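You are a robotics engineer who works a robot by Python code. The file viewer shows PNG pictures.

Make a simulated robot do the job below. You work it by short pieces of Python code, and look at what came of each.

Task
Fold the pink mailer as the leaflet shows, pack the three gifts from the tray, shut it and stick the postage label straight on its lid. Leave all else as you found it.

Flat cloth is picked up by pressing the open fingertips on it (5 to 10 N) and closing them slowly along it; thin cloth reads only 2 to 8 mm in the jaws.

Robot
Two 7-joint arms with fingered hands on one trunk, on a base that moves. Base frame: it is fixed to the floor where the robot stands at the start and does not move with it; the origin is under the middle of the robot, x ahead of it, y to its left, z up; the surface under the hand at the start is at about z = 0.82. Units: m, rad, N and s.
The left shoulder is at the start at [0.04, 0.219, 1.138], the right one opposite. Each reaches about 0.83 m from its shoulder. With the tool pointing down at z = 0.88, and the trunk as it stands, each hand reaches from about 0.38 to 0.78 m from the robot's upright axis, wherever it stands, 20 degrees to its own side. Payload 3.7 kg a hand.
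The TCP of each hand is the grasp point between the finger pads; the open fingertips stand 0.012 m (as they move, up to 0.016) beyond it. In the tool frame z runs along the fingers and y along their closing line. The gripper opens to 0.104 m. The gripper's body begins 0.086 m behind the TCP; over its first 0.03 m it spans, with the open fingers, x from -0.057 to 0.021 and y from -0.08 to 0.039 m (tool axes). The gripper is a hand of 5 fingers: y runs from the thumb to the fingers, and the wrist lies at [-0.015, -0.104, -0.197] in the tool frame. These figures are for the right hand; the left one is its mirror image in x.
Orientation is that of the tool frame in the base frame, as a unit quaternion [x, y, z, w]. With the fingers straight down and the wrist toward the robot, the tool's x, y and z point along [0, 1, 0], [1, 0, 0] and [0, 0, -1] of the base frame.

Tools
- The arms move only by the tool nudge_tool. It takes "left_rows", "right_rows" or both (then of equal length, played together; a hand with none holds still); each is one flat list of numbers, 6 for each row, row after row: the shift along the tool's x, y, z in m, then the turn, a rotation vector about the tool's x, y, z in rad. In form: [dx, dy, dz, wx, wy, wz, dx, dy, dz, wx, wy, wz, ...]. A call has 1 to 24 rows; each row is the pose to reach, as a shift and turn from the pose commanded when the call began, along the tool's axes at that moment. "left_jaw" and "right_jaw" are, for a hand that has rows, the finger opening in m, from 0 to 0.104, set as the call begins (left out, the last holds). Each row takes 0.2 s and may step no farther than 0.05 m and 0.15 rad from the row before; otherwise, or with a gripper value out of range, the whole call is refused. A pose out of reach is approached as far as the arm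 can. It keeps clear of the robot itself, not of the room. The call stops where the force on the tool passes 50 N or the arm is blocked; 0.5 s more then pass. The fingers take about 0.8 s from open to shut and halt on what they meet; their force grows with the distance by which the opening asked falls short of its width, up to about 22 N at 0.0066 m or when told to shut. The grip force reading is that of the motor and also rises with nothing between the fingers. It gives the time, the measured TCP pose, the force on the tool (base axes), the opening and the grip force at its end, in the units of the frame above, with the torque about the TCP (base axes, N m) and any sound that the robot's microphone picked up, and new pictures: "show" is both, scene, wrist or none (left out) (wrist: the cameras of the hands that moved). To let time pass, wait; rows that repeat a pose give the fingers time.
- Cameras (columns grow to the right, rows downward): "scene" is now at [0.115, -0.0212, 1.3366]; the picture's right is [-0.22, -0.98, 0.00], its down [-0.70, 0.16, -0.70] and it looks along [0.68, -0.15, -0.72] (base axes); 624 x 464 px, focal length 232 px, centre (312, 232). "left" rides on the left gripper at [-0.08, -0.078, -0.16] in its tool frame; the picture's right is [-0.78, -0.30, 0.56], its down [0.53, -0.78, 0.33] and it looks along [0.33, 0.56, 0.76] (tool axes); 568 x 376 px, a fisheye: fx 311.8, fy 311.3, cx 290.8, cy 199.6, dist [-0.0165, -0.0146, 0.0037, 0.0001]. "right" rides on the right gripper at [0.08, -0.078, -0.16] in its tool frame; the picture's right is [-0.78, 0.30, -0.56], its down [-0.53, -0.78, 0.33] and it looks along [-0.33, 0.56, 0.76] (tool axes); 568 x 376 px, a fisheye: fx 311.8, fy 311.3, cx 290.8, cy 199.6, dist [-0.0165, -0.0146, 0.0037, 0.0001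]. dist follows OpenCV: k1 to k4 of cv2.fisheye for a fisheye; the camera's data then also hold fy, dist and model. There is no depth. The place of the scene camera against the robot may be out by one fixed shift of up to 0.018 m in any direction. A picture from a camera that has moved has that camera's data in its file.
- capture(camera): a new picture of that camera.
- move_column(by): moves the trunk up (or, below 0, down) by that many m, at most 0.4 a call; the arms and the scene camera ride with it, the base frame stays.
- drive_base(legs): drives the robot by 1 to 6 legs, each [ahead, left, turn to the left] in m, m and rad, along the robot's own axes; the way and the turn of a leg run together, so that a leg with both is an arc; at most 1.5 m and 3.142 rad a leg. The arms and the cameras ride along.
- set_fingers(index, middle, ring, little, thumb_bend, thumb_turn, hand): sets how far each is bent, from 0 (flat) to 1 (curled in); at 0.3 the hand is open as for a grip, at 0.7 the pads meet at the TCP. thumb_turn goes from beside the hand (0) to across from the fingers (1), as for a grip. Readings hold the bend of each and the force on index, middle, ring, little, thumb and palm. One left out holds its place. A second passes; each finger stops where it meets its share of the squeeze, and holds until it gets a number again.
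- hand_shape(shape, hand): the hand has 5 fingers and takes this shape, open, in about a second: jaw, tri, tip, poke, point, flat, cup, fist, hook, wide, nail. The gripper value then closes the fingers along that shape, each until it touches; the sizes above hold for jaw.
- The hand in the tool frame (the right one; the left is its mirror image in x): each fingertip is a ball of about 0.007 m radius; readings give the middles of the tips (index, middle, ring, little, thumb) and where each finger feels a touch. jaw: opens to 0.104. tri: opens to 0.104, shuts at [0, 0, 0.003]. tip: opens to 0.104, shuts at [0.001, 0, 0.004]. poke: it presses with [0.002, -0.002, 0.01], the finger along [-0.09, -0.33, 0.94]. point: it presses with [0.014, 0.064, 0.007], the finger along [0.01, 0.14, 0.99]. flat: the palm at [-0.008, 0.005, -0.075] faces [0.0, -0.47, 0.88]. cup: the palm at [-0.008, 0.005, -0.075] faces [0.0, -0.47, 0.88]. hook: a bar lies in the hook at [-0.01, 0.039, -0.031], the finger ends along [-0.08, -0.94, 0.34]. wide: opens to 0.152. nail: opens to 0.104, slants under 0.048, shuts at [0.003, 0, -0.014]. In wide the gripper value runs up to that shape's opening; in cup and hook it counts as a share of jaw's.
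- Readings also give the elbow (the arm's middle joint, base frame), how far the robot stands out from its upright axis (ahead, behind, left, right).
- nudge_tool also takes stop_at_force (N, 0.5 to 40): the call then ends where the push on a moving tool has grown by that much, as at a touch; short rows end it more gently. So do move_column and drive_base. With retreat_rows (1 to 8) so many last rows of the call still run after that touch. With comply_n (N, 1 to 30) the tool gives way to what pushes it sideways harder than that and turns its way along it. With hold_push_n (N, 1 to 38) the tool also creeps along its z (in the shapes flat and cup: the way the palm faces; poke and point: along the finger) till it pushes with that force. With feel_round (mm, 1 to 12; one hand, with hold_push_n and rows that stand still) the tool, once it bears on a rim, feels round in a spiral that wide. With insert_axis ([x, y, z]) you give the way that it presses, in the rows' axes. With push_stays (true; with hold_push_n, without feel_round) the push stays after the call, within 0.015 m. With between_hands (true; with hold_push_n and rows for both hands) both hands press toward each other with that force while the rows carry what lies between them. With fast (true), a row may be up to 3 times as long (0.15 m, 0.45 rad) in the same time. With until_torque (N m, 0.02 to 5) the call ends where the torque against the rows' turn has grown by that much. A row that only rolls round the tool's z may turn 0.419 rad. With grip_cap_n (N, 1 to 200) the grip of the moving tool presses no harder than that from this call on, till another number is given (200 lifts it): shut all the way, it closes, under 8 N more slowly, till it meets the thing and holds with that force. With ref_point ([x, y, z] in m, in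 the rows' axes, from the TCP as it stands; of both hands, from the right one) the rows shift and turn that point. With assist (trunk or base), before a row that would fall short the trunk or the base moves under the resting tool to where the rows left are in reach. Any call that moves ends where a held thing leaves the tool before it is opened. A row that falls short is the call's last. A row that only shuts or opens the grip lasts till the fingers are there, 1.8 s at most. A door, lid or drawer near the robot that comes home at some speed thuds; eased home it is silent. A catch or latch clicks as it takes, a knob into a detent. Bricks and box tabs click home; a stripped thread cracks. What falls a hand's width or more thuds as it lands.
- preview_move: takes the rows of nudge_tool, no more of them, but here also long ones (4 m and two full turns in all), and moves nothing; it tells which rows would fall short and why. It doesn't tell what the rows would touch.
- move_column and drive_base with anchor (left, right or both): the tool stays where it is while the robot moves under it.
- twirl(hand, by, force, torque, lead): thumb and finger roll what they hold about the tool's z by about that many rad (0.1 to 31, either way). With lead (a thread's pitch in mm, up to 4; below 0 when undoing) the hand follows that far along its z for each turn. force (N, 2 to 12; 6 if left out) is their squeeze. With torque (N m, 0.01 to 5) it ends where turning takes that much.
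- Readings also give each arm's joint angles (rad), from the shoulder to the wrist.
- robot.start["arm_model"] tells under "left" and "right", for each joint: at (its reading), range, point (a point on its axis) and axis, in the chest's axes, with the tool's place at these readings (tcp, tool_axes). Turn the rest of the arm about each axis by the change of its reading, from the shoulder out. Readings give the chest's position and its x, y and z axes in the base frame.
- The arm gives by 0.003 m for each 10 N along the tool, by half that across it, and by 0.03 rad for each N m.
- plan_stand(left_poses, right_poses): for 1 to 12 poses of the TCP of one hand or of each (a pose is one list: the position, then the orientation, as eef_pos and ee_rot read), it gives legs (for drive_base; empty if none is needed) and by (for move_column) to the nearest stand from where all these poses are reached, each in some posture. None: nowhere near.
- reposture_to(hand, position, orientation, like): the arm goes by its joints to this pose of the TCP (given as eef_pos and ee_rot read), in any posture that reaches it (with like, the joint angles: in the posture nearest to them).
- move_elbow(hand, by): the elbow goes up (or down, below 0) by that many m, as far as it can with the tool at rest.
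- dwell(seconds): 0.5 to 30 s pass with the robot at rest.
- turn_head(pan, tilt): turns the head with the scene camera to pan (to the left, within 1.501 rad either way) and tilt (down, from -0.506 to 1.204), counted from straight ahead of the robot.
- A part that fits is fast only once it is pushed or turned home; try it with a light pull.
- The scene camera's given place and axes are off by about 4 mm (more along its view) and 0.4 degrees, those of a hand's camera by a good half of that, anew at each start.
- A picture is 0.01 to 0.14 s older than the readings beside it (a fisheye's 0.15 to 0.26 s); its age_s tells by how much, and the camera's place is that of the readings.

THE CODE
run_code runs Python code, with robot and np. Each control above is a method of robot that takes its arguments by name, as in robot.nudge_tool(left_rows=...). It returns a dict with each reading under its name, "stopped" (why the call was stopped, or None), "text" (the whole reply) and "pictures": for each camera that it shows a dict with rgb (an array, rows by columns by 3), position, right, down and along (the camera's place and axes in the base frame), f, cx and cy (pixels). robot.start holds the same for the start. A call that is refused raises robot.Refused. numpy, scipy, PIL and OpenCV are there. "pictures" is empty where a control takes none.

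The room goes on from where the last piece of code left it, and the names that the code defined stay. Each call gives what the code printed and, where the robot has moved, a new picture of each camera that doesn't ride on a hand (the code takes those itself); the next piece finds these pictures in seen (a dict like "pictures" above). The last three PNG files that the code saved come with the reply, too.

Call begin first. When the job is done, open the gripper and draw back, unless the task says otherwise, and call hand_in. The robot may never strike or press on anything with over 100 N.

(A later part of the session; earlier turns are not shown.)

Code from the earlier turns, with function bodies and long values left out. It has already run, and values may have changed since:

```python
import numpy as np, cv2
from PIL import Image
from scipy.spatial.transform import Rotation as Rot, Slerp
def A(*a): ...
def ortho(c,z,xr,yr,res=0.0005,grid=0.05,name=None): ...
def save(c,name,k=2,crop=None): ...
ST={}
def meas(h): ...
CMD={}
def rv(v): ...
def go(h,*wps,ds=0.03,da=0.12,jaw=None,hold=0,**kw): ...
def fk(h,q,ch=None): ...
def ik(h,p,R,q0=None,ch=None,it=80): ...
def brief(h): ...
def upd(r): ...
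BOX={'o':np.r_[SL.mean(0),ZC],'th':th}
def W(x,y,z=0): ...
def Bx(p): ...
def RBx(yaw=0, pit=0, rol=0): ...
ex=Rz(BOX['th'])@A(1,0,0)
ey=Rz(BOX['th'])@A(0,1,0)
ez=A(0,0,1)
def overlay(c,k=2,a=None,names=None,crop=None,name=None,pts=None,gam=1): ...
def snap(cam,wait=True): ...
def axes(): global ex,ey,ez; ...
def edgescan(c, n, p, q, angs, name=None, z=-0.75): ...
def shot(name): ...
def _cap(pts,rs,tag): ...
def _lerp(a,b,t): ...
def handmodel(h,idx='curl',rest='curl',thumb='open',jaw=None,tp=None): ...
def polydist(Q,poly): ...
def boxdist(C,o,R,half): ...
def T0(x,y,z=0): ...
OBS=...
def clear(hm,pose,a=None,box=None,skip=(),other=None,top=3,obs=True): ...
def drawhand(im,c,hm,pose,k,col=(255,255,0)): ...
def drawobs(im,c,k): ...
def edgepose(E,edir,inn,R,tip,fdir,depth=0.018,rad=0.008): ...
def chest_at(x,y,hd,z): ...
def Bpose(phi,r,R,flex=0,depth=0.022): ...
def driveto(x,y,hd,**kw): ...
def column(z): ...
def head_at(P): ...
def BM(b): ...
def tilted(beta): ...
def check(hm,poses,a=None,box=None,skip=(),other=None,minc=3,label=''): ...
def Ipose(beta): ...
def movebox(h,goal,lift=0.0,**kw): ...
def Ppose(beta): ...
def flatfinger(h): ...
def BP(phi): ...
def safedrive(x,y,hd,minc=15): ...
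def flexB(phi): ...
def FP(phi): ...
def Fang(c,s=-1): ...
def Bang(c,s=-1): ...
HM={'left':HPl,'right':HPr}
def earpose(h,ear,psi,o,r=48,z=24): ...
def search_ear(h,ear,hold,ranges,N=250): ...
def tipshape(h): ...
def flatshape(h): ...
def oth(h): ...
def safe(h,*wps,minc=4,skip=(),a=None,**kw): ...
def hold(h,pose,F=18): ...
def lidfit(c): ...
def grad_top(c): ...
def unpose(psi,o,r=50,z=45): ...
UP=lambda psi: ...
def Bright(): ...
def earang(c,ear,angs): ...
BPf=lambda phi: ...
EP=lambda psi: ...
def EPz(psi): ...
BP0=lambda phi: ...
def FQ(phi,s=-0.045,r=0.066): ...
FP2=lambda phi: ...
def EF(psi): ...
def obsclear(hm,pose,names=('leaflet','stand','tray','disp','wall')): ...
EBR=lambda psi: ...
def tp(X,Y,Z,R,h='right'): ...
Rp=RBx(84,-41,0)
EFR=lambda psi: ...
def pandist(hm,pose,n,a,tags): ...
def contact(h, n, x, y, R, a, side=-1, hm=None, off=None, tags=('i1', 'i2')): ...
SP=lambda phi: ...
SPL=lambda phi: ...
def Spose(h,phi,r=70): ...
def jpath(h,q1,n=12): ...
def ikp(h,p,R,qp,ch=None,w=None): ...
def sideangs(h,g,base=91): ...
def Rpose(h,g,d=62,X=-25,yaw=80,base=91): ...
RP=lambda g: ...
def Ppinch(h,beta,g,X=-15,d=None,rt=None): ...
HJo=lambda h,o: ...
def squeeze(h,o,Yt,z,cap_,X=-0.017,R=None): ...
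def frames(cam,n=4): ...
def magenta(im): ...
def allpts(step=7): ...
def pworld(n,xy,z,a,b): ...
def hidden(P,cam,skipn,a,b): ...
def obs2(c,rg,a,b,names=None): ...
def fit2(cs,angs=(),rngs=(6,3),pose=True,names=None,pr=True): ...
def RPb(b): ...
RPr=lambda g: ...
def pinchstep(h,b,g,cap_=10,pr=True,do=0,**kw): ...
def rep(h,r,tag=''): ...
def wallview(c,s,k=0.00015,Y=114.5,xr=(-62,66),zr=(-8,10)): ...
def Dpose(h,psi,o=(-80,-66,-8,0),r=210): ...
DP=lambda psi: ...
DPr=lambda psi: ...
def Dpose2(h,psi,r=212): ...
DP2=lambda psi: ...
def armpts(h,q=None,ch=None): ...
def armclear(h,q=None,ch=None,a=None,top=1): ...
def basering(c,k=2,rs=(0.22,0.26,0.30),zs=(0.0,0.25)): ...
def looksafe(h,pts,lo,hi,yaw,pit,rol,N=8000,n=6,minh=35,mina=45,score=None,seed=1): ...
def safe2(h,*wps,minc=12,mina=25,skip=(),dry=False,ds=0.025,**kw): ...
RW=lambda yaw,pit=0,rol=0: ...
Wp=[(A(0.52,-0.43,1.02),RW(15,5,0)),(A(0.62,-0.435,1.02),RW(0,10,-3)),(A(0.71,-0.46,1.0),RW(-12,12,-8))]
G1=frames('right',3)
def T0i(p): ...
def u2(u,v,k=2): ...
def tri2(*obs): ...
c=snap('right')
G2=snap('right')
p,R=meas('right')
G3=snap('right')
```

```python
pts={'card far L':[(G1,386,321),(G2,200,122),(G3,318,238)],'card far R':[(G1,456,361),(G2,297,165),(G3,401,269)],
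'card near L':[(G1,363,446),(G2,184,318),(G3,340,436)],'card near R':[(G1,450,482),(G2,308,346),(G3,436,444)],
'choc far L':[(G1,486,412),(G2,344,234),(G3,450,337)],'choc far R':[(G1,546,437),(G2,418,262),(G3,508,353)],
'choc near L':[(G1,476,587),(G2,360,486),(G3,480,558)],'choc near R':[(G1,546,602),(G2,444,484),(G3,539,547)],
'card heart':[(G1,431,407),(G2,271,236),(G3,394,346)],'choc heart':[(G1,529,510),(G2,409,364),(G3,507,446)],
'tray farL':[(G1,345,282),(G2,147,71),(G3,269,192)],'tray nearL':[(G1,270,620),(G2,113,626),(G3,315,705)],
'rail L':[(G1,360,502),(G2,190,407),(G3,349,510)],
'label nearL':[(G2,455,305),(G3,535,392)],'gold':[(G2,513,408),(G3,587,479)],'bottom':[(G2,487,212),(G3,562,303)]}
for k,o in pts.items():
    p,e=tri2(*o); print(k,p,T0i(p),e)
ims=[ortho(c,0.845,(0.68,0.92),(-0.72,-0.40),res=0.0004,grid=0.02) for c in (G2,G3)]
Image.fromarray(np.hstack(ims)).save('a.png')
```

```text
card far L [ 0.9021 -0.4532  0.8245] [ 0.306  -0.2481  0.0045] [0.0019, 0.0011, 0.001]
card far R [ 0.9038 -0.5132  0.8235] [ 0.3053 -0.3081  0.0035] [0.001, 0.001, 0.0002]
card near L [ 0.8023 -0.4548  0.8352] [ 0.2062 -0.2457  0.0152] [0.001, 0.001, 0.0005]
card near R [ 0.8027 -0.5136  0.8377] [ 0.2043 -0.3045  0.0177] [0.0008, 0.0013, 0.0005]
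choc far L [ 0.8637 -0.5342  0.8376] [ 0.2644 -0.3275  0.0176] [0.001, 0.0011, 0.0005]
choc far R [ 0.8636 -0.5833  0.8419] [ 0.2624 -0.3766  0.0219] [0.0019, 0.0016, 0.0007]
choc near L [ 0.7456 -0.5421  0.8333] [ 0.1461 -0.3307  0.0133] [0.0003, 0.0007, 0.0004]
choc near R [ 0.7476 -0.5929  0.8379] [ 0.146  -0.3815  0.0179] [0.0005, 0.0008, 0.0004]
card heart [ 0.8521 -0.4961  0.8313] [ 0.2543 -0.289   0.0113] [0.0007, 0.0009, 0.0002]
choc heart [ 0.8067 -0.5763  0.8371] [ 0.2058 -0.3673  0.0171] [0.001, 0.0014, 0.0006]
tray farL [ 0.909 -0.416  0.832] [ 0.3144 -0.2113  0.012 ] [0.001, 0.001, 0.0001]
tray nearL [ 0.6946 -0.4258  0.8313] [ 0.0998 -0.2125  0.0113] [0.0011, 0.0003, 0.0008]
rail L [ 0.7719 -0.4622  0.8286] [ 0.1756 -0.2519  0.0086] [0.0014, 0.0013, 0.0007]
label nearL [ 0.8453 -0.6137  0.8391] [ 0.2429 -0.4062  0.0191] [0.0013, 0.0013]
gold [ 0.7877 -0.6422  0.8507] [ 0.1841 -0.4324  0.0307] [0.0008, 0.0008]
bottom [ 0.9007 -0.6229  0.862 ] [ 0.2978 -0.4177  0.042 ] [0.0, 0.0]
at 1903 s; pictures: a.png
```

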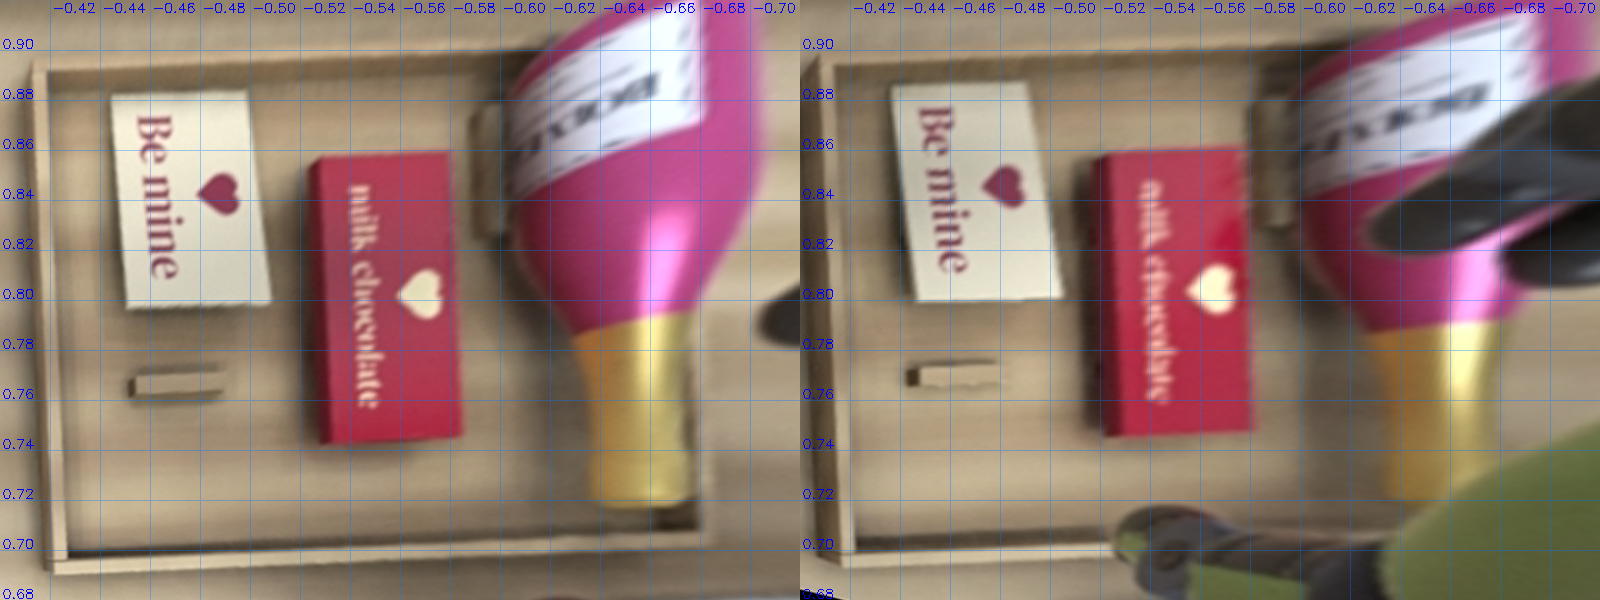

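```python
am=robot.start['arm_model']['left']; 
try: print([ (j['range']) for j in am['joints']])
except Exception as e: print(am)
print(ST['left_joint angles'],meas('left')[0],ST['robot x, y, heading'])
GR={'card':(T0(0.222,-0.2755,0.016),RW(-87.5,0,5)),'choc':(T0(0.20,-0.354,0.016),RW(-87.5,0,8)),'bot':(T0(0.235,-0.432,0.028),RW(-87.5,0,20))}
q0=np.array([0.9,0.5,-1.0,1.0,0,0,0.5])
def iks(h,p,R,ch,n=14,seed=0):
    rng=np.random.default_rng(seed); S=[]
    qs=np.array(ST[h+'_joint angles'])
    for i in range(n):
        q,e=ik(h,p,R,qs+rng.normal(0,0.7,7)*(i>0),ch)
        if e<1e-3: S.append(q)
    return S
import time; t0=time.time()
for hd in (-0.7,-0.9,-1.1):
  for y in (-0.42,-0.5,-0.58):
    for z in (1.12,1.2):
        ch=chest_at(0.09,y,hd,z); out=[]
        for k,(p,R) in GR.items():
            S=iks('left',p,R,ch,n=5)
            if not S: out.append((k,None)); continue
            b=max(S,key=lambda q:armclear('left',q,ch)[0][0]); out.append((k,armclear('left',b,ch)[0],round(b[3],2)))
        print(hd,y,z,out)
print(time.time()-t0)
```

```text
{'at': [1.78547, 0.69185, -1.40883, 1.64619, 1.23238, -1.47829, 0.94457], 'range': [[-1.15192, 2.96706], [-0.40143, 2.56563], [-2.56563, 2.56563], [0.03491, 2.51327], [-2.86234, 2.86234], [-2.00713, 2.00713], [-3.00197, 3.00197]], 'point': [[0.0375, 0.1511, 0.0006], [0.0375, 0.2196, 0.0006], [0.1091, 0.2804, 0.0163], [0.2876, 0.4068, 0.0589], [0.3524, 0.3429, 0.0889], [0.4563, 0.1825, 0.1446], [0.4896, 0.1825, 0.1008]], 'axis': [[0.0, -1.0, 0.0004], [-0.2152, 0.0004, 0.9766], [-0.752, -0.6381, -0.1655], [0.3128, -0.1245, -0.9416], [-0.5219, 0.8057, -0.28], [-0.6447, -0.5876, -0.489], [-0.6043, 0.0, 0.7967]], 'slides': [False, False, False, False, False, False, False], 'tcp': [0.5614, 0.1674, -0.0523], 'tool_axes':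 [[-0.0015, 1.0, -0.0011], [1.0, 0.0015, 0.0031], [0.0031, -0.0011, -1.0]]}
[0.974, 1.614, -1.058, 2.238, 1.813, -0.892, -0.473] [0.3863 0.0992 0.9613] [0.0465, -0.1919, 0.003]
-0.7 -0.42 1.12 [('card', (-52.4, 'upper', 'T'), np.float64(0.91)), ('choc', (-55.9, 'upper', 'T'), np.float64(0.97)), ('bot', (-3.9, 'upper', 'lid'), np.float64(0.71))]
-0.7 -0.42 1.2 [('card', (-51.7, 'upper', 'T'), np.float64(0.74)), ('choc', (-47.1, 'upper', 'T'), np.float64(0.81)), ('bot', (29.3, 'upper', 'T'), np.float64(0.48))]
-0.7 -0.5 1.12 [('card', (-62.6, 'upper', 'T'), np.float64(0.98)), ('choc', (-53.7, 'upper', 'T'), np.float64(1.13)), ('bot', (-2.7, 'upper', 'lid'), np.float64(1.0))]
-0.7 -0.5 1.2 [('card', (-45.9, 'upper', 'T'), np.float64(0.83)), ('choc', (-36.2, 'upper', 'T'), np.float64(0.99)), ('bot', (20.3, 'upper', 'T'), np.float64(0.85))]
-0.7 -0.58 1.12 [('card', (-44.0, 'upper', 'T'), np.float64(0.97)), ('choc', (-39.2, 'upper', 'T'), np.float64(1.19)), ('bot', (7.7, 'upper', 'T'), np.float64(1.15))]
-0.7 -0.58 1.2 [('card', (-12.0, 'upper', 'T'), np.float64(0.81)), ('choc', (-7.3, 'upper', 'T'), np.float64(1.06)), ('bot', (30.9, 'upper', 'T'), np.float64(1.02))]
-0.9 -0.42 1.12 [('card', (-63.3, 'upper', 'T'), np.float64(1.14)), ('choc', (-52.7, 'upper', 'T'), np.float64(1.22)), ('bot', (-25.1, 'upper', 'T'), np.float64(1.06))]
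-0.9 -0.42 1.2 [('card', (-23.6, 'upper', 'T'), np.float64(1.0)), ('choc', (-29.0, 'upper', 'T'), np.float64(1.09)), ('bot', (2.6, 'upper', 'T'), np.float64(0.92))]
-0.9 -0.5 1.12 [('card', (-56.4, 'upper', 'T'), np.float64(1.17)), ('choc', (-57.4, 'upper', 'T'), np.float64(1.32)), ('bot', (-11.5, 'upper', 'T'), np.float64(1.24))]
-0.9 -0.5 1.2 [('card', (-6.2, 'upper', 'T'), np.float64(1.03)), ('choc', (-5.7, 'upper', 'T'), np.float64(1.2)), ('bot', (20.5, 'upper', 'T'), np.float64(1.12))]
-0.9 -0.58 1.12 [('card', (-38.4, 'upper', 'T'), np.float64(1.11)), ('choc', (-34.6, 'upper', 'T'), np.float64(1.34)), ('bot', (5.9, 'upper', 'T'), np.float64(1.34))]
-0.9 -0.58 1.2 [('card', (26.3, 'upper', 'T'), np.float64(0.97)), ('choc', (24.7, 'upper', 'T'), np.float64(1.22)), ('bot', (43.3, 'fore', 'leaflet'), np.float64(1.22))]
-1.1 -0.42 1.12 [('card', (-37.9, 'upper', 'T'), np.float64(1.27)), ('choc', (-56.1, 'upper', 'T'), np.float64(1.38)), ('bot', (-23.1, 'upper', 'T'), np.float64(1.26))]
-1.1 -0.42 1.2 [('card', (13.6, 'upper', 'T'), np.float64(1.15)), ('choc', (7.8, 'upper', 'T'), np.float64(1.26)), ('bot', (20.5, 'upper', 'T'), np.float64(1.15))]
-1.1 -0.5 1.12 [('card', (-3.8, 'upper', 'T'), np.float64(1.26)), ('choc', (-10.8, 'upper', 'T'), np.float64(1.44)), ('bot', (-1.8, 'upper', 'T'), np.float64(1.4))]
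-1.1 -0.5 1.2 [('card', (35.0, 'upper', 'T'), np.float64(1.13)), ('choc', (36.7, 'upper', 'T'), np.float64(1.32)), ('bot', (51.1, 'upper', 'T'), np.float64(1.29))]
-1.1 -0.58 1.12 [('card', (20.1, 'upper', 'T'), np.float64(1.17)), ('choc', (42.9, 'upper', 'T'), np.float64(1.42)), ('bot', (34.4, 'upper', 'T'), np.float64(1.45))]
-1.1 -0.58 1.2 [('card', (46.3, 'upper', 'T'), np.float64(1.04)), ('choc', (74.9, 'upper', 'T'), np.float64(1.31)), ('bot', (43.0, 'fore', 'leaflet'), np.float64(1.35))]
1.7435617446899414
at 1903 s; pictures: none, as the robot has not moved
```

```python
def nullfam(h,p,R,q,ch,n=25,s=0.08):
    out=[q]
    for sg in(1,-1):
        qq=q.copy(); pn=None
        for _ in range(n):
            pp_,RR,pts,ax=fk(h,qq,ch); J=np.vstack([np.cross(ax,pp_-pts).T,0.3*ax.T]); nv=np.linalg.svd(J)[2][-1]
            if pn is None: nv=nv*sg
            elif nv@pn<0: nv=-nv
            pn=nv; q2,e=ik(h,p,R,qq+nv*s,ch)
            if e>1e-3 or np.linalg.norm(q2-qq)<s*0.3: break
            qq=q2; out.append(qq)
    return out
for h,hds,ys in(('left',(-0.6,-0.8,-1.0),(-0.62,-0.7,-0.78)),('right',(0.4,0.7,1.0),(-0.1,-0.2,-0.3))):
 for hd in hds:
  for y in ys:
        z=1.2;ch=chest_at(0.09,y,hd,z); out=[]
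        for k,(p,R) in GR.items():
            S=iks(h,p,R,ch,n=4)
            if not S: out.append((k,None)); continue
            F=nullfam(h,p,R,S[0],ch,n=12,s=0.12); cl=[armclear(h,q,ch)[0][0] for q in F]; b=F[int(np.argmax(cl))]
            out.append((k,max(cl),np.round(b,1).tolist()))
        print(h,hd,y,out)
```

```text
left -0.6 -0.62 [('card', 47.1, [0.8, 0.8, -0.1, 0.6, 1.2, -1.4, -1.6]), ('choc', 54.2, [0.7, 0.7, -0.1, 1.0, 1.1, -1.4, -1.3]), ('bot', 25.3, [1.1, 0.9, -1.2, 0.9, 1.8, -0.7, -1.2])]
left -0.6 -0.7 [('card', 61.0, [1.1, 1.0, -1.2, 0.3, 2.2, -1.3, -1.9]), ('choc', 60.2, [1.1, 1.1, -1.4, 0.9, 2.3, -1.0, -1.6]), ('bot', 9.8, [1.5, 1.0, -2.1, 1.0, 2.6, -0.6, -1.7])]
left -0.6 -0.78 [('card', None), ('choc', 29.0, [0.9, 1.2, -1.2, 0.7, 2.3, -1.1, -1.7]), ('bot', -8.3, [1.5, 1.1, -2.1, 0.9, 2.8, -0.7, -1.9])]
left -0.8 -0.62 [('card', 40.2, [1.4, 1.3, -2.1, 0.8, 2.8, -0.9, -1.8]), ('choc', 58.2, [1.6, 1.3, -2.3, 1.1, 2.7, -0.7, -1.6]), ('bot', 34.1, [1.1, 1.2, -1.4, 1.2, 2.0, -0.6, -1.2])]
left -0.8 -0.7 [('card', 83.2, [0.9, 1.4, -1.5, 0.6, 2.7, -1.2, -1.9]), ('choc', 62.3, [0.5, 1.4, -0.9, 1.1, 2.4, -0.9, -1.6]), ('bot', 17.3, [1.6, 1.3, -2.3, 1.2, 2.7, -0.5, -1.7])]
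left -0.8 -0.78 [('card', None), ('choc', 29.5, [0.1, 1.5, -0.6, 0.9, 2.5, -1.0, -1.8]), ('bot', -2.3, [1.7, 1.4, -2.3, 1.1, 2.8, -0.6, -2.0])]
left -1.0 -0.62 [('card', 53.1, [1.7, 1.6, -2.5, 0.9, 2.8, -0.9, -1.9]), ('choc', 78.0, [0.4, 1.6, -1.2, 1.2, 2.8, -0.6, -1.7]), ('bot', 35.9, [1.9, 1.5, -2.5, 1.3, 2.5, -0.4, -1.5])]
left -1.0 -0.7 [('card', 73.8, [2.6, 1.9, -2.5, 0.7, 2.0, -1.4, -1.8]), ('choc', 57.4, [2.2, 1.9, -2.4, 1.1, 2.2, -1.0, -1.6]), ('bot', 18.3, [0.7, 1.7, -1.4, 1.3, 2.8, -0.5, -1.9])]
left -1.0 -0.78 [('card', None), ('choc', 20.9, [1.9, 1.9, -2.4, 0.9, 2.6, -1.0, -1.9]), ('bot', -3.5, [1.4, 1.8, -2.1, 1.2, 2.8, -0.6, -2.0])]
right 0.4 -0.1 [('card', 59.1, [1.2, 0.8, -1.5, 0.5, 0.9, -1.3, 1.9]), ('choc', 54.0, [0.8, 0.7, 0.1, 0.6, -0.3, -1.3, 1.4]), ('bot', None)]
right 0.4 -0.2 [('card', 77.6, [1.0, 0.5, -0.3, 0.6, -0.2, -1.6, 1.7]), ('choc', 27.0, [0.7, 0.5, 0.1, 0.9, -0.3, -1.5, 1.5]), ('bot', -26.9, [0.8, 0.6, 0.2, 0.7, -0.3, -1.2, 1.6])]
right 0.4 -0.3 [('card', 64.1, [1.1, 0.2, 0.0, 0.4, -0.6, -1.6, 1.8]), ('choc', 0.7, [0.8, 0.3, 0.0, 0.9, -0.4, -1.6, 1.6]), ('bot', -45.6, [0.9, 0.8, -0.7, 0.9, 0.3, -1.4, 2.0])]
right 0.7 -0.1 [('card', 83.5, [1.4, 1.3, -2.0, 0.9, 1.2, -1.2, 2.1]), ('choc', 29.0, [1.4, 1.5, -2.2, 0.9, 1.3, -1.0, 2.0]), ('bot', -6.1, [1.3, 1.4, -2.4, 0.6, 1.7, -0.6, 1.9])]
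right 0.7 -0.2 [('card', 60.6, [0.5, 0.8, 0.2, 1.0, -0.1, -1.7, 1.7]), ('choc', -10.5, [1.4, 1.4, -2.0, 1.2, 1.1, -1.2, 2.3]), ('bot', -37.3, [1.4, 1.5, -2.1, 1.0, 1.1, -0.9, 2.3])]
right 0.7 -0.3 [('card', 32.4, [0.6, 0.6, 0.1, 1.0, -0.3, -1.8, 1.7]), ('choc', -32.3, [1.4, 1.3, -1.9, 1.2, 1.1, -1.4, 2.4]), ('bot', -35.9, [1.4, 1.4, -2.0, 1.2, 1.0, -1.2, 2.5])]
right 1.0 -0.1 [('card', 75.8, [1.7, 1.8, -2.3, 1.0, 1.2, -1.1, 2.1]), ('choc', 71.5, [-0.1, 1.7, -1.5, 1.0, 2.0, -0.5, 2.0]), ('bot', 21.9, [-0.4, 1.5, -1.5, 0.5, 2.8, -0.4, 1.4])]
right 1.0 -0.2 [('card', 82.7, [-0.1, 1.7, -0.8, 1.2, 1.4, -1.1, 2.4]), ('choc', 60.8, [-0.5, 1.9, -0.9, 1.3, 1.8, -0.6, 2.4]), ('bot', 15.2, [-0.5, 1.8, -1.1, 1.0, 1.8, -0.3, 2.4])]
right 1.0 -0.3 [('card', 26.9, [1.8, 1.5, -2.4, 1.3, 1.2, -1.4, 2.5]), ('choc', 15.7, [-0.1, 1.8, -0.8, 1.4, 1.4, -1.1, 2.6]), ('bot', 14.9, [-0.7, 1.9, -0.8, 1.3, 1.5, -0.5, 2.8])]
at 1903 s; pictures: none, as the robot has not moved
```

```python
safe2('right',Wp[2],Wp[1],Wp[0],minc=10,mina=20)
print(ST['right_fingertips'])
ex,ey,ez=axes()
Rp=RBx(0,0,22)
def pushpose(Y,X=0.02,z=0.06): return (BOX['o']+ex*X+ey*Y+ez*z,Rp)
for Y in(-0.16,-0.14,-0.135,-0.132): print(Y,clear(HM['right'],pushpose(Y),other=oth('right')))
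print(meas('left'))
```

```text
ok hand (52.0, 'palm0', 'leaflet') arm planned (55.2, 'fore', 'T') now (214.2, 'fore', 'leaflet')
[[0.0064, 0.0368, 0.004], [-0.0114, 0.0365, 0.0036], [-0.027, 0.0384, 0.001], [-0.0432, 0.0399, -0.0111], [0.0004, -0.0377, 0.0031]]
Traceback (most recent call last):
  File "code173", line 3, in <module>
    ex,ey,ez=axes()
    ^^^^^^^^
TypeError: cannot unpack non-iterable NoneType object
at 1910 s; pictures: scene
```

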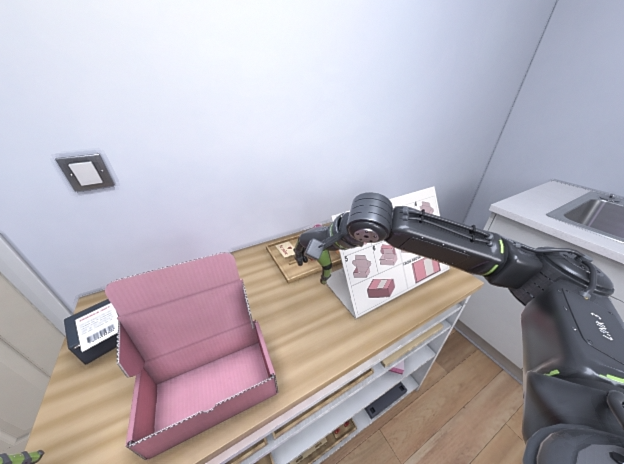

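```python
axes()
Rp=RBx(-4,0,22)
def pushpose(Y,X=0.02,z=0.055): return (BOX['o']+ex*X+ey*Y+ez*z,Rp)
for Y in(-0.16,-0.14,-0.135,-0.132): print(Y,clear(HM['right'],pushpose(Y),other=oth('right')))
p,R=pushpose(-0.135); print([(Bx(t)*1000).round(1) for t in p+np.array(ST['right_fingertips'])@R.T])
print(meas('left'))
safe2('right',pushpose(-0.20,z=0.12),pushpose(-0.16),pushpose(-0.15),dry=True)
```

```text
-0.16 [(23.8, 't3', 'R'), (27.2, 'i2', 'BR'), (28.2, 't3', 'FR')]
-0.14 [(3.8, 't3', 'R'), (7.2, 'i2', 'BR'), (8.2, 't3', 'FR')]
-0.135 [(-1.2, 't3', 'R'), (2.2, 'i2', 'BR'), (3.2, 't3', 'FR')]
-0.132 [(-4.2, 't3', 'R'), (-0.8, 'i2', 'BR'), (0.2, 't3', 'FR')]
[array([  57.2, -130.2,   53.7]), array([  55.8, -146.7,   47.4]), array([  56.6, -162.3,   44. ]), array([  56.7, -181.9,   49.1]), array([ -17.5, -130.8,   52.3])]
(array([0.3855, 0.0977, 0.9612]), array([[ 0.8387,  0.5445,  0.0038],
       [ 0.5445, -0.8387,  0.0011],
       [ 0.0038,  0.0011, -1.    ]]))
hand (13.8, 't3', 'R') arm (115.4, 'fore', 'DR') every row is in reach
at 1910 s; pictures: scene
```

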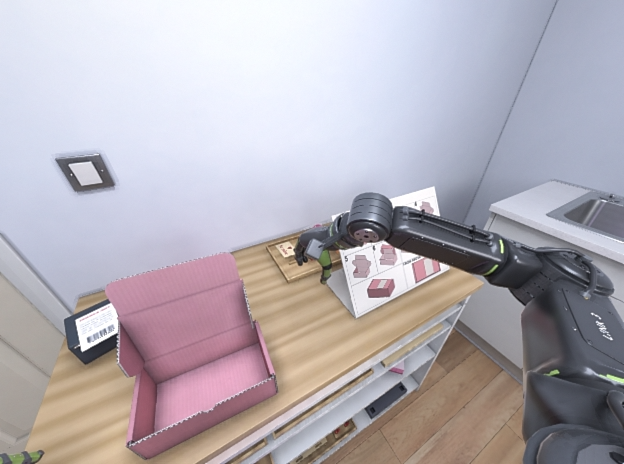

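```python
for d in(0,0.05,0.1,0.14):
    b=dict(BOX); b['o']=BOX['o']+A(0,d,0); print(d,clear(HM['left'],meas('left'),box=b,top=2))
safe2('right',pushpose(-0.20,X=0.017,z=0.12),pushpose(-0.16,X=0.017),pushpose(-0.146,X=0.017),minc=5)
head_at(BOX['o']+A(0,0.05,0.05))
c=snap('scene'); save(overlay(c) if False else c,'a.png')
```

```text
0 [(93.2, 'i2', 'L'), (93.5, 'i2', 'Ls')]
0.05 [(56.1, 'i2', 'Ls'), (56.3, 'i2', 'L')]
0.1 [(44.8, 'i2', 'Ls'), (45.5, 'i2', 'Li')]
0.14 [(43.5, 'l0', 'DL'), (50.9, 'i2', 'F')]
ok hand (9.8, 't3', 'R') arm planned (114.1, 'fore', 'DR') now (115.0, 'fore', 'DR')
at 1916 s; pictures: scene, a.png
```

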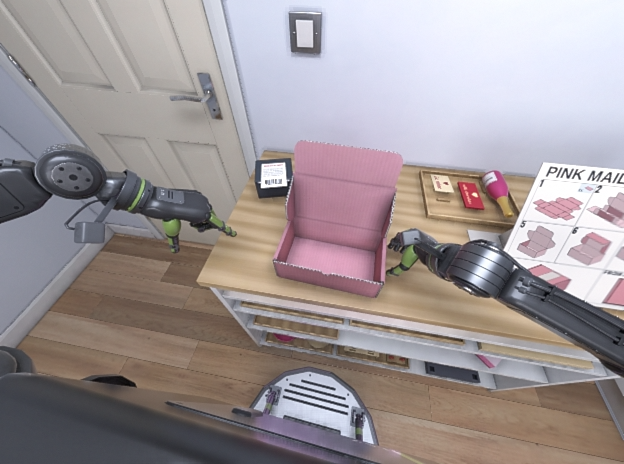

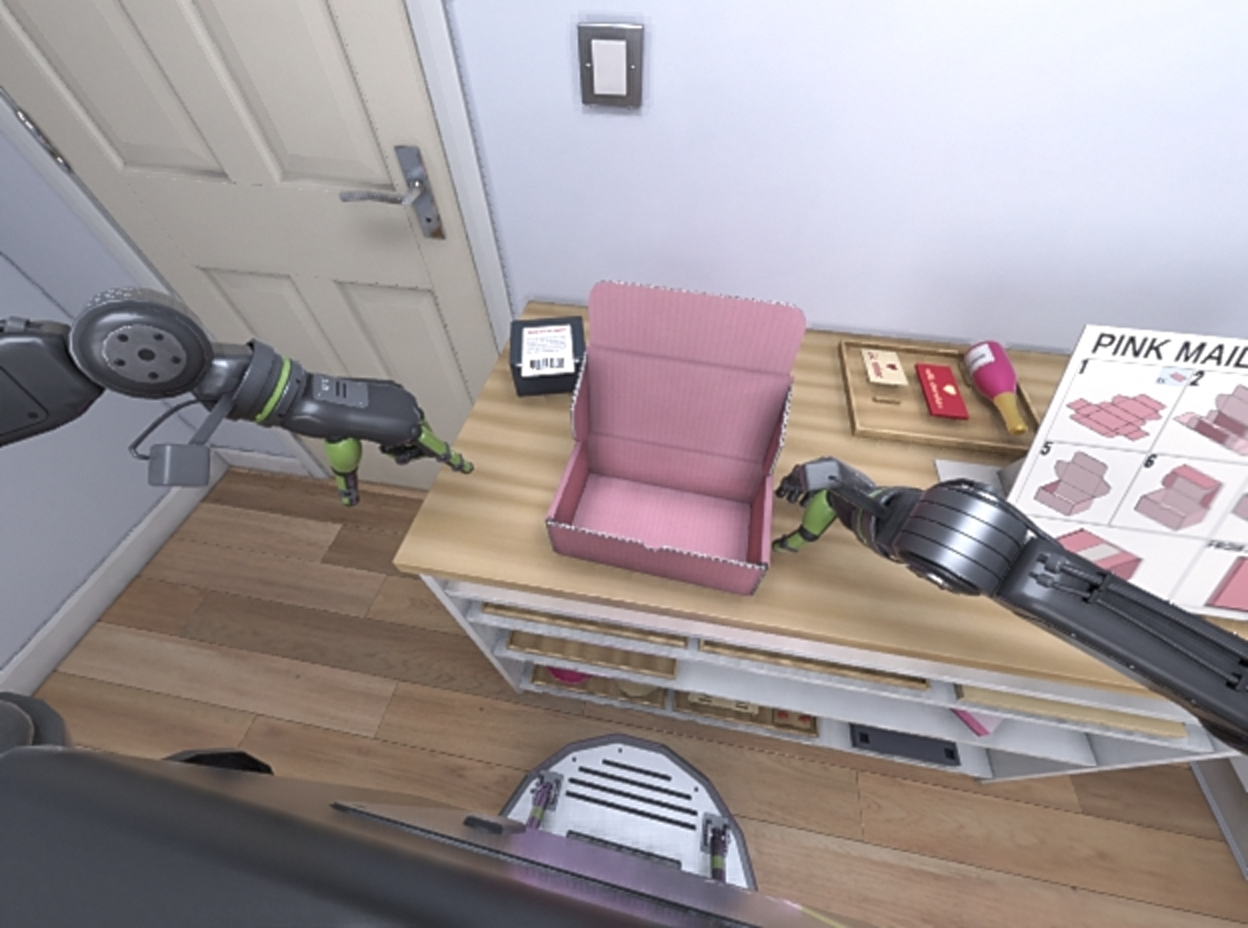

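```python
p0,R0_=CMD['right']; o0=BOX['o'].copy()
r=go('right',(p0+ey*0.07,R0_),ds=0.005,stop_at_force=4)
c=snap('scene'); save(c,'a.png',k=3,crop=(200,120,440,320))
```

```text
R p=[ 0.4795 -0.2385  0.8783] err=[-1.9 -1.1  0.7] ang=0.007 F=[-0.5, 0.0, -0.3] T=[0.0, -0.06, 0.01] open=0.0598 ff=[0.2, 0.0, 0.0, 0.0, 0.3, 0.0]
at 1920 s; pictures: scene, a.png
```

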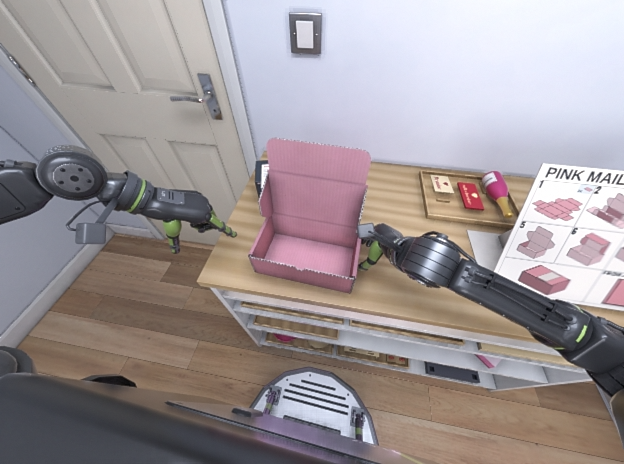

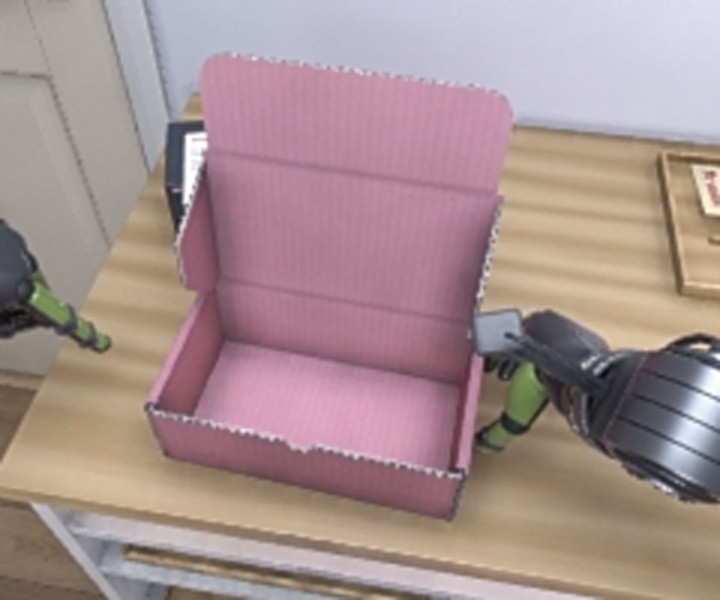

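```python
r=go('right',(p0+ey*0.14,R0_),ds=0.005,stop_at_force=4)
BOX['o']=o0+ey*0.13; axes()
go('right',(p0+ey*0.09+A(0,0,0.01),R0_),quiet=True)
safe2('right',(A(0.47,-0.33,0.98),RW(10,0,10)))
c=snap('scene'); cl=snap('left',wait=False); save(cl,'b.png')
print(fit2([c]))
```

```text
R p=[ 0.482  -0.1685  0.8792] err=[-0.8 -1.1  1.6] ang=0.007 F=[-0.4, -0.6, 0.0] T=[0.01, -0.02, 0.01] open=0.0599 ff=[0.2, 0.0, 0.0, 0.1, 0.1, 0.0]
ok hand (62.0, 'i2', 'R') arm planned (153.1, 'upper', 'table') now (240.3, 'fore', 'leaflet')
box [ 0.4696 -0.0308  0.822 ] -0.75 {} n [279] res 0.45 camshift [ 0. -0.  2.]
None
at 1927 s; pictures: scene, b.png
```

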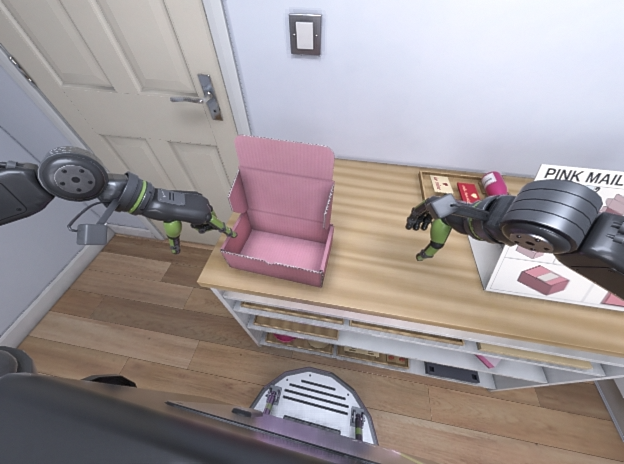

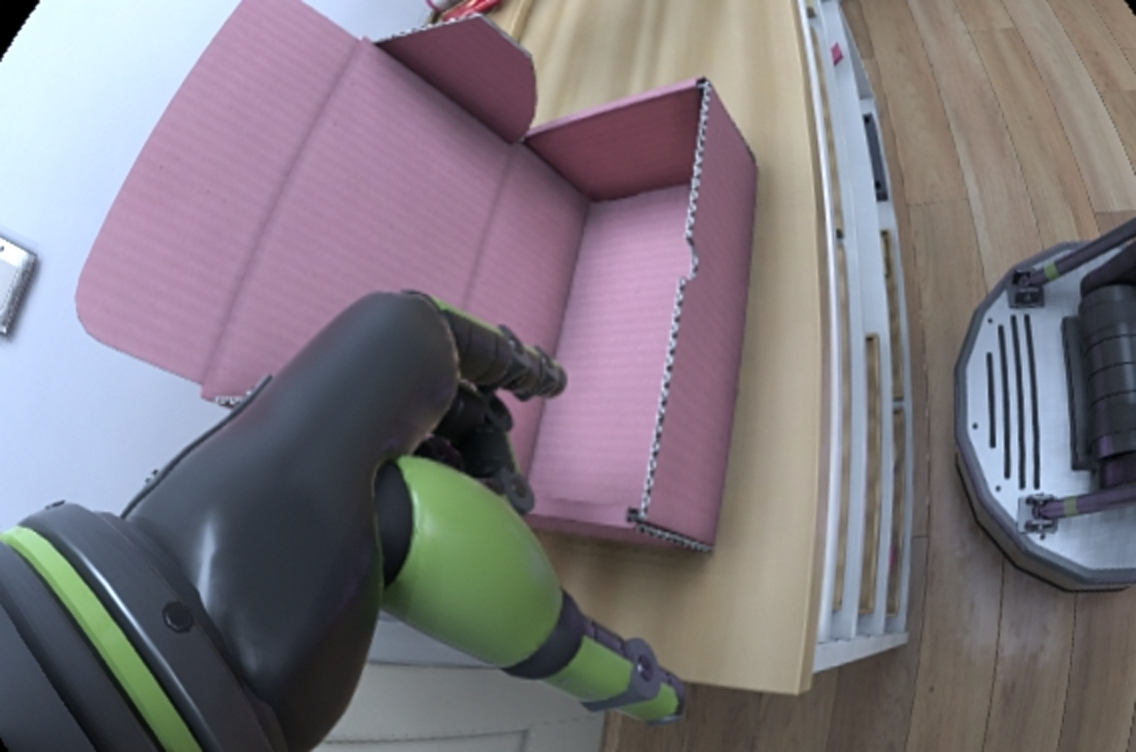

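```python
fit2([c,cl],angs=('B','lid','T'))
safe2('right',(A(0.40,-0.50,1.02),RW(10,0,0)),(A(0.30,-0.66,1.02),RW(-5,-10,0)),dry=True)
def simpath(h,wps,q,chs):
    # wps: list of poses, chs: list of chests; continuation by ik
    out=[]
    for i in range(len(wps)-1):
        (p0,Ra),(p1,Rb)=wps[i],wps[i+1]; w=Rot.from_matrix(Ra.T@Rb).as_rotvec(); wa=(999,);wh=(999,);em=0
        for t in np.linspace(0,1,10)[1:]:
            st=np.array(chs[i])*(1-t)+np.array(chs[i+1])*t; ch=chest_at(*st); p=p0+(p1-p0)*t; R=Ra@rv(w*t)
            q,e=ik(h,p,R,q,ch); em=max(em,e); wa=min(wa,armclear(h,q,ch)[0]); wh=min(wh,clear(HM[h],(p,R),top=1,skip=[('','gifts'),('','tray')])[0])
        print(i+1,np.round(q,2),'e',round(em,4),wa,wh)
    return q
HM['left']=HJo('left',0.08)
Sa=(0.08,-0.5,0.0,1.19);Sb=(0.08,-0.5,-0.65,1.19)
Pg=(A(0.50,-0.30,1.0),RW(-25,0,8));Pt=(A(0.68,-0.42,0.98),RW(-65,0,12))
q,e=ikp('left',*Pg,np.array([0.9,0.6,-0.9,1.8,1.0,-1.2,0]),chest_at(*Sa)); print(q,e)
up=lambda P,d:(P[0]+A(0,0,d),P[1])
for k in GR:
    print(k); simpath('left',[Pg,Pt,Pt,up(GR[k],0.08),GR[k]],q,[Sa,Sa,Sb,Sb,Sb])
PL=(W(A(-0.0,0,0.02)),RBx(0,0,8))
simpath('left',[Pg,(A(0.42,-0.2,1.0),RBx(0,0,8)),(W(A(-0.03,0,0.14)),PL[1]),PL],q,[Sa]*4)
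```

```text
box [ 0.4685 -0.0315  0.822 ] -1.17 {'B': 83.1, 'lid': 3.5, 'T': 1.9} n [277, 199] res 0.43 camshift [-0.2 -0.3 -0.5  0.2  0.3  3.8]
hand (114.5, 'l2', 'leaflet') arm (245.7, 'fore', 'leaflet') every row is in reach
[ 0.8686  0.9566 -0.7231  2.3246  0.9336 -1.5645  0.5773] 9.196365300275111e-06
card
1 [ 1.15  0.43 -0.91  1.39  1.16 -1.26 -0.46] e 0.0 (46.4, 'upper', 'DR') (64.6, 'i2', 'strut')
2 [ 0.52  1.66 -0.62  1.99  1.46 -0.78 -0.12] e 0.0002 (24.2, 'upper', 'DR') (64.6, 'i2', 'strut')
3 [ 1.02  0.87 -0.63  0.85  1.53 -1.33 -1.17] e 0.0001 (0.2, 'upper', 'T') (58.5, 'i2', 'strut')
4 [ 0.94  0.79 -0.63  0.68  1.55 -1.21 -1.34] e 0.0002 (70.8, 'upper', 'T') (5.0, 'i2', 'table')
choc
1 [ 1.15  0.43 -0.91  1.39  1.16 -1.26 -0.46] e 0.0 (46.4, 'upper', 'DR') (64.6, 'i2', 'strut')
2 [ 0.52  1.66 -0.62  1.99  1.46 -0.78 -0.12] e 0.0002 (24.2, 'upper', 'DR') (64.6, 'i2', 'strut')
3 [ 1.    0.79 -0.66  1.    1.41 -1.23 -0.98] e 0.0 (0.6, 'upper', 'T') (41.0, 'i1', 'strut')
4 [ 0.91  0.72 -0.66  0.86  1.43 -1.1  -1.12] e 0.0002 (87.4, 'fore', 'strut') (4.7, 'i2', 'table')
bot
1 [ 1.15  0.43 -0.91  1.39  1.16 -1.26 -0.46] e 0.0 (46.4, 'upper', 'DR') (64.6, 'i2', 'strut')
2 [ 0.52  1.66 -0.62  1.99  1.46 -0.78 -0.12] e 0.0002 (24.2, 'upper', 'DR') (64.6, 'i2', 'strut')
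3 [ 1.11  0.6  -0.71  0.85  1.21 -1.07 -1.02] e 0.0001 (0.7, 'upper', 'T') (3.7, 'cam1', 'leaflet')
4 [ 1.03  0.52 -0.69  0.69  1.24 -0.92 -1.17] e 0.0002 (28.7, 'fore', 'leaflet') (-0.2, 'cam1', 'strut')
Traceback (most recent call last):
  File "code178", line 20, in <module>
    PL=(W(A(-0.0,0,0.02)),RBx(0,0,8))
        ~^^^^^^^^^^^^^^^^
TypeError: W() missing 1 required positional argument: 'y'
at 1927 s; pictures: scene
```

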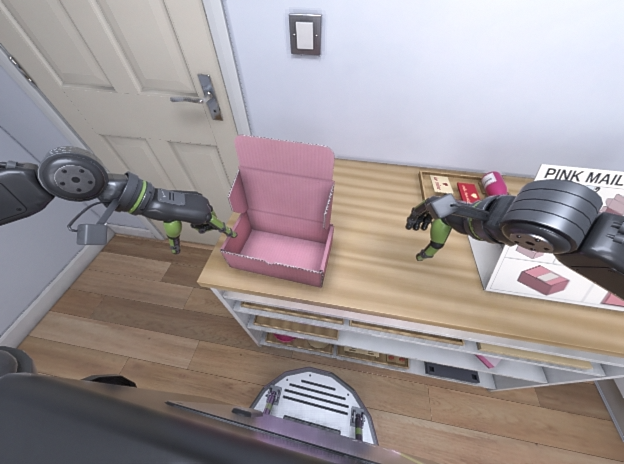

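```python
safe2('right',(A(0.40,-0.50,1.02),RW(10,0,0)),(A(0.30,-0.66,1.02),RW(-5,-10,0)))
print(ST['right_joint angles'],ST['stands out'])
GR['bot']=(T0(0.235,-0.432,0.028),RW(-87.5,0,10))
for y in(-0.56,-0.6):
    Sa=(0.085,y,0.1,1.19);Sb=(0.085,y,-0.62,1.19)
    Pg=(A(0.52,-0.30,1.0),RW(-20,0,8));Pt=(A(0.73,-0.45,0.96),RW(-70,0,12))
    q,e=ikp('left',*Pg,np.array([0.8,0.6,-0.4,2.0,0.8,-1.5,0]),chest_at(*Sa)); print('==',y,q,e)
    for k in GR:
        print(k); simpath('left',[Pg,Pt,Pt,(A(0.80,-0.48,0.94),GR[k][1]),up(GR[k],0.07),GR[k]],q,[Sa,Sa,Sb,Sb,Sb,Sb])
    PL=(W(0,0,0.02),RBx(0,0,8)); print('place')
    simpath('left',[Pg,(A(0.42,-0.25,0.99),RBx(0,0,8)),(W(-0.05,0,0.15),PL[1]),(W(-0.005,0,0.12),PL[1]),PL],q,[Sa]*5)
```

```text
ok hand (114.5, 'l2', 'leaflet') arm planned (245.7, 'fore', 'leaflet') now (377.1, 'fore', 'leaflet')
[1.133, 2.168, -1.115, 2.218, 1.716, -1.037, 0.213] [0.406, 0.338, 0.603, 0.56]
== -0.56 [ 0.6694  0.6897 -0.3743  2.1727  0.8053 -1.7409  0.2488] 1.2291796013761655e-06
card
1 [ 1.17  0.13 -0.67  0.89  1.08 -1.32 -0.95] e 0.0001 (74.5, 'upper', 'R') (59.9, 'i1', 'strut')
2 [ 0.15  1.21  0.07  1.73  1.38 -1.18 -0.55] e 0.0001 (17.2, 'upper', 'DR') (59.9, 'i1', 'strut')
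3 [ 0.83  0.93 -0.31  1.03  1.43 -1.49 -1.15] e 0.0 (27.7, 'upper', 'DR') (63.0, 'i1', 'strut')
4 [ 0.9   0.86 -0.35  0.84  1.39 -1.44 -1.28] e 0.0001 (90.3, 'upper', 'T') (75.0, 'i2', 'table')
5 [ 0.85  0.79 -0.35  0.69  1.39 -1.33 -1.42] e 0.0002 (97.7, 'fore', 'wall') (5.0, 'i2', 'table')
choc
1 [ 1.17  0.13 -0.67  0.89  1.08 -1.32 -0.95] e 0.0001 (74.5, 'upper', 'R') (59.9, 'i1', 'strut')
2 [ 0.15  1.21  0.07  1.73  1.38 -1.18 -0.55] e 0.0001 (17.2, 'upper', 'DR') (59.9, 'i1', 'strut')
3 [ 0.78  0.95 -0.29  1.11  1.43 -1.44 -1.14] e 0.0 (27.4, 'upper', 'DR') (62.9, 'i1', 'strut')
4 [ 0.85  0.78 -0.39  1.06  1.31 -1.35 -1.07] e 0.0002 (80.9, 'fore', 'leaflet') (53.2, 'cam1', 'leaflet')
5 [ 0.77  0.72 -0.39  0.94  1.31 -1.23 -1.2 ] e 0.0001 (80.3, 'fore', 'strut') (4.7, 'i2', 'table')
bot
1 [ 1.17  0.13 -0.67  0.89  1.08 -1.32 -0.95] e 0.0001 (74.5, 'upper', 'R') (59.9, 'i1', 'strut')
2 [ 0.15  1.21  0.07  1.73  1.38 -1.18 -0.55] e 0.0001 (17.2, 'upper', 'DR') (59.9, 'i1', 'strut')
3 [ 0.74  0.96 -0.28  1.15  1.42 -1.41 -1.13] e 0.0 (27.3, 'upper', 'DR') (62.8, 'i1', 'strut')
4 [ 1.12  0.56 -0.49  0.68  1.19 -1.28 -1.17] e 0.0 (18.8, 'fore', 'leaflet') (54.7, 'cam1', 'leaflet')
5 [ 1.08  0.49 -0.47  0.49  1.21 -1.15 -1.34] e 0.0002 (9.2, 'fore', 'leaflet') (16.5, 'i2', 'table')
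place
1 [ 0.41  1.01 -0.22  2.47  0.85 -1.75  0.66] e 0.0111 (117.9, 'upper', 'F') (64.3, 'l2', 'DR')
2 [-0.33  1.08  0.66  2.    1.12 -1.35 -0.07] e 0.0033 (185.8, 'fore', 'DR') (-3.6, 'm2', 'DR')
3 [-0.17  1.18  0.34  1.87  1.09 -1.18  0.  ] e 0.0002 (150.5, 'fore', 'T') (19.9, 'm0', 'lid')
4 [-0.16  1.04  0.15  1.75  0.94 -0.98 -0.06] e 0.0002 (91.1, 'fore', 'F') (7.4, 'm0', 'B')
== -0.6 [ 0.6137  0.7768 -0.2805  2.1338  0.8824 -1.6772  0.1627] 2.79251352815761e-06
card
1 [ 1.17  0.19 -0.64  0.89  1.11 -1.35 -1.01] e 0.0001 (89.2, 'upper', 'R') (59.9, 'i1', 'strut')
2 [-0.08  1.23  0.3   1.7   1.46 -1.18 -0.66] e 0.0001 (41.7, 'upper', 'DR') (59.9, 'i1', 'strut')
3 [ 0.8   1.   -0.3   1.01  1.5  -1.5  -1.22] e 0.0 (53.0, 'upper', 'DR') (63.0, 'i1', 'strut')
4 [ 0.87  0.92 -0.34  0.81  1.45 -1.46 -1.35] e 0.0001 (97.8, 'fore', 'wall') (75.0, 'i2', 'table')
5 [ 0.83  0.85 -0.34  0.65  1.44 -1.36 -1.5 ] e 0.0002 (97.7, 'fore', 'wall') (5.0, 'i2', 'table')
choc
1 [ 1.17  0.19 -0.64  0.89  1.11 -1.35 -1.01] e 0.0001 (89.2, 'upper', 'R') (59.9, 'i1', 'strut')
2 [-0.08  1.23  0.3   1.7   1.46 -1.18 -0.66] e 0.0001 (41.7, 'upper', 'DR') (59.9, 'i1', 'strut')
3 [ 0.73  1.02 -0.27  1.08  1.5  -1.45 -1.21] e 0.0 (52.5, 'upper', 'DR') (62.9, 'i1', 'strut')
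4 [ 0.79  0.86 -0.36  1.08  1.38 -1.35 -1.12] e 0.0001 (75.8, 'fore', 'leaflet') (53.2, 'cam1', 'leaflet')
5 [ 0.72  0.8  -0.36  0.96  1.38 -1.24 -1.25] e 0.0001 (75.2, 'fore', 'leaflet') (4.7, 'i2', 'table')
bot
1 [ 1.17  0.19 -0.64  0.89  1.11 -1.35 -1.01] e 0.0001 (89.2, 'upper', 'R') (59.9, 'i1', 'strut')
2 [-0.08  1.23  0.3   1.7   1.46 -1.18 -0.66] e 0.0001 (41.7, 'upper', 'DR') (59.9, 'i1', 'strut')
3 [ 0.69  1.04 -0.25  1.13  1.5  -1.41 -1.21] e 0.0 (52.1, 'upper', 'DR') (62.8, 'i1', 'strut')
4 [ 1.06  0.65 -0.47  0.77  1.25 -1.31 -1.18] e 0.0 (13.7, 'fore', 'leaflet') (54.7, 'cam1', 'leaflet')
5 [ 1.    0.59 -0.46  0.61  1.26 -1.19 -1.33] e 0.0002 (6.9, 'fore', 'leaflet') (16.5, 'i2', 'table')
place
1 [ 0.17  0.96  0.09  2.46  0.85 -1.74  0.47] e 0.0 (142.4, 'upper', 'F') (64.3, 'l2', 'DR')
2 [-0.15  0.98  0.65  1.86  1.08 -1.47 -0.26] e 0.0 (185.8, 'fore', 'DR') (-3.6, 'm2', 'DR')
3 [ 0.    1.01  0.4   1.74  1.03 -1.34 -0.24] e 0.0001 (150.5, 'fore', 'T') (19.9, 'm0', 'lid')
4 [-0.05  0.87  0.3   1.62  0.93 -1.13 -0.34] e 0.0002 (91.1, 'fore', 'F') (7.4, 'm0', 'B')
at 1934 s; pictures: scene
```

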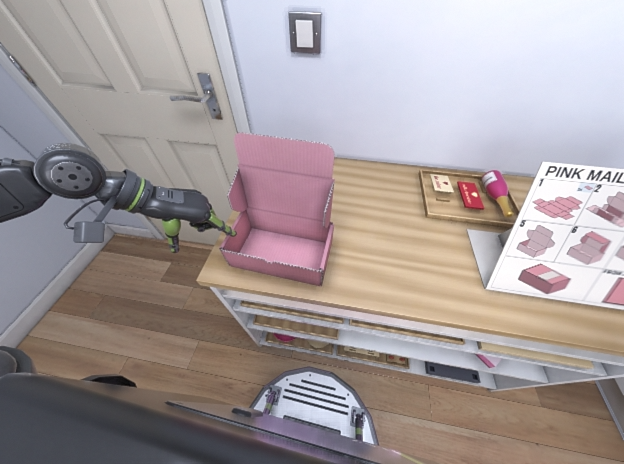

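```python
upd(robot.turn_head(pan=-1.45,tilt=0.55)); c=snap('scene'); save(c,'a.png')
cr=snap('right',wait=False); save(cr,'b.png')
ortho(c,0.0,(-1.2,1.2),(-2.6,-0.2),res=0.003,grid=0.2,name='c.png');
```

```text
at 1937 s; pictures: scene, a.png, b.png, c.png
```

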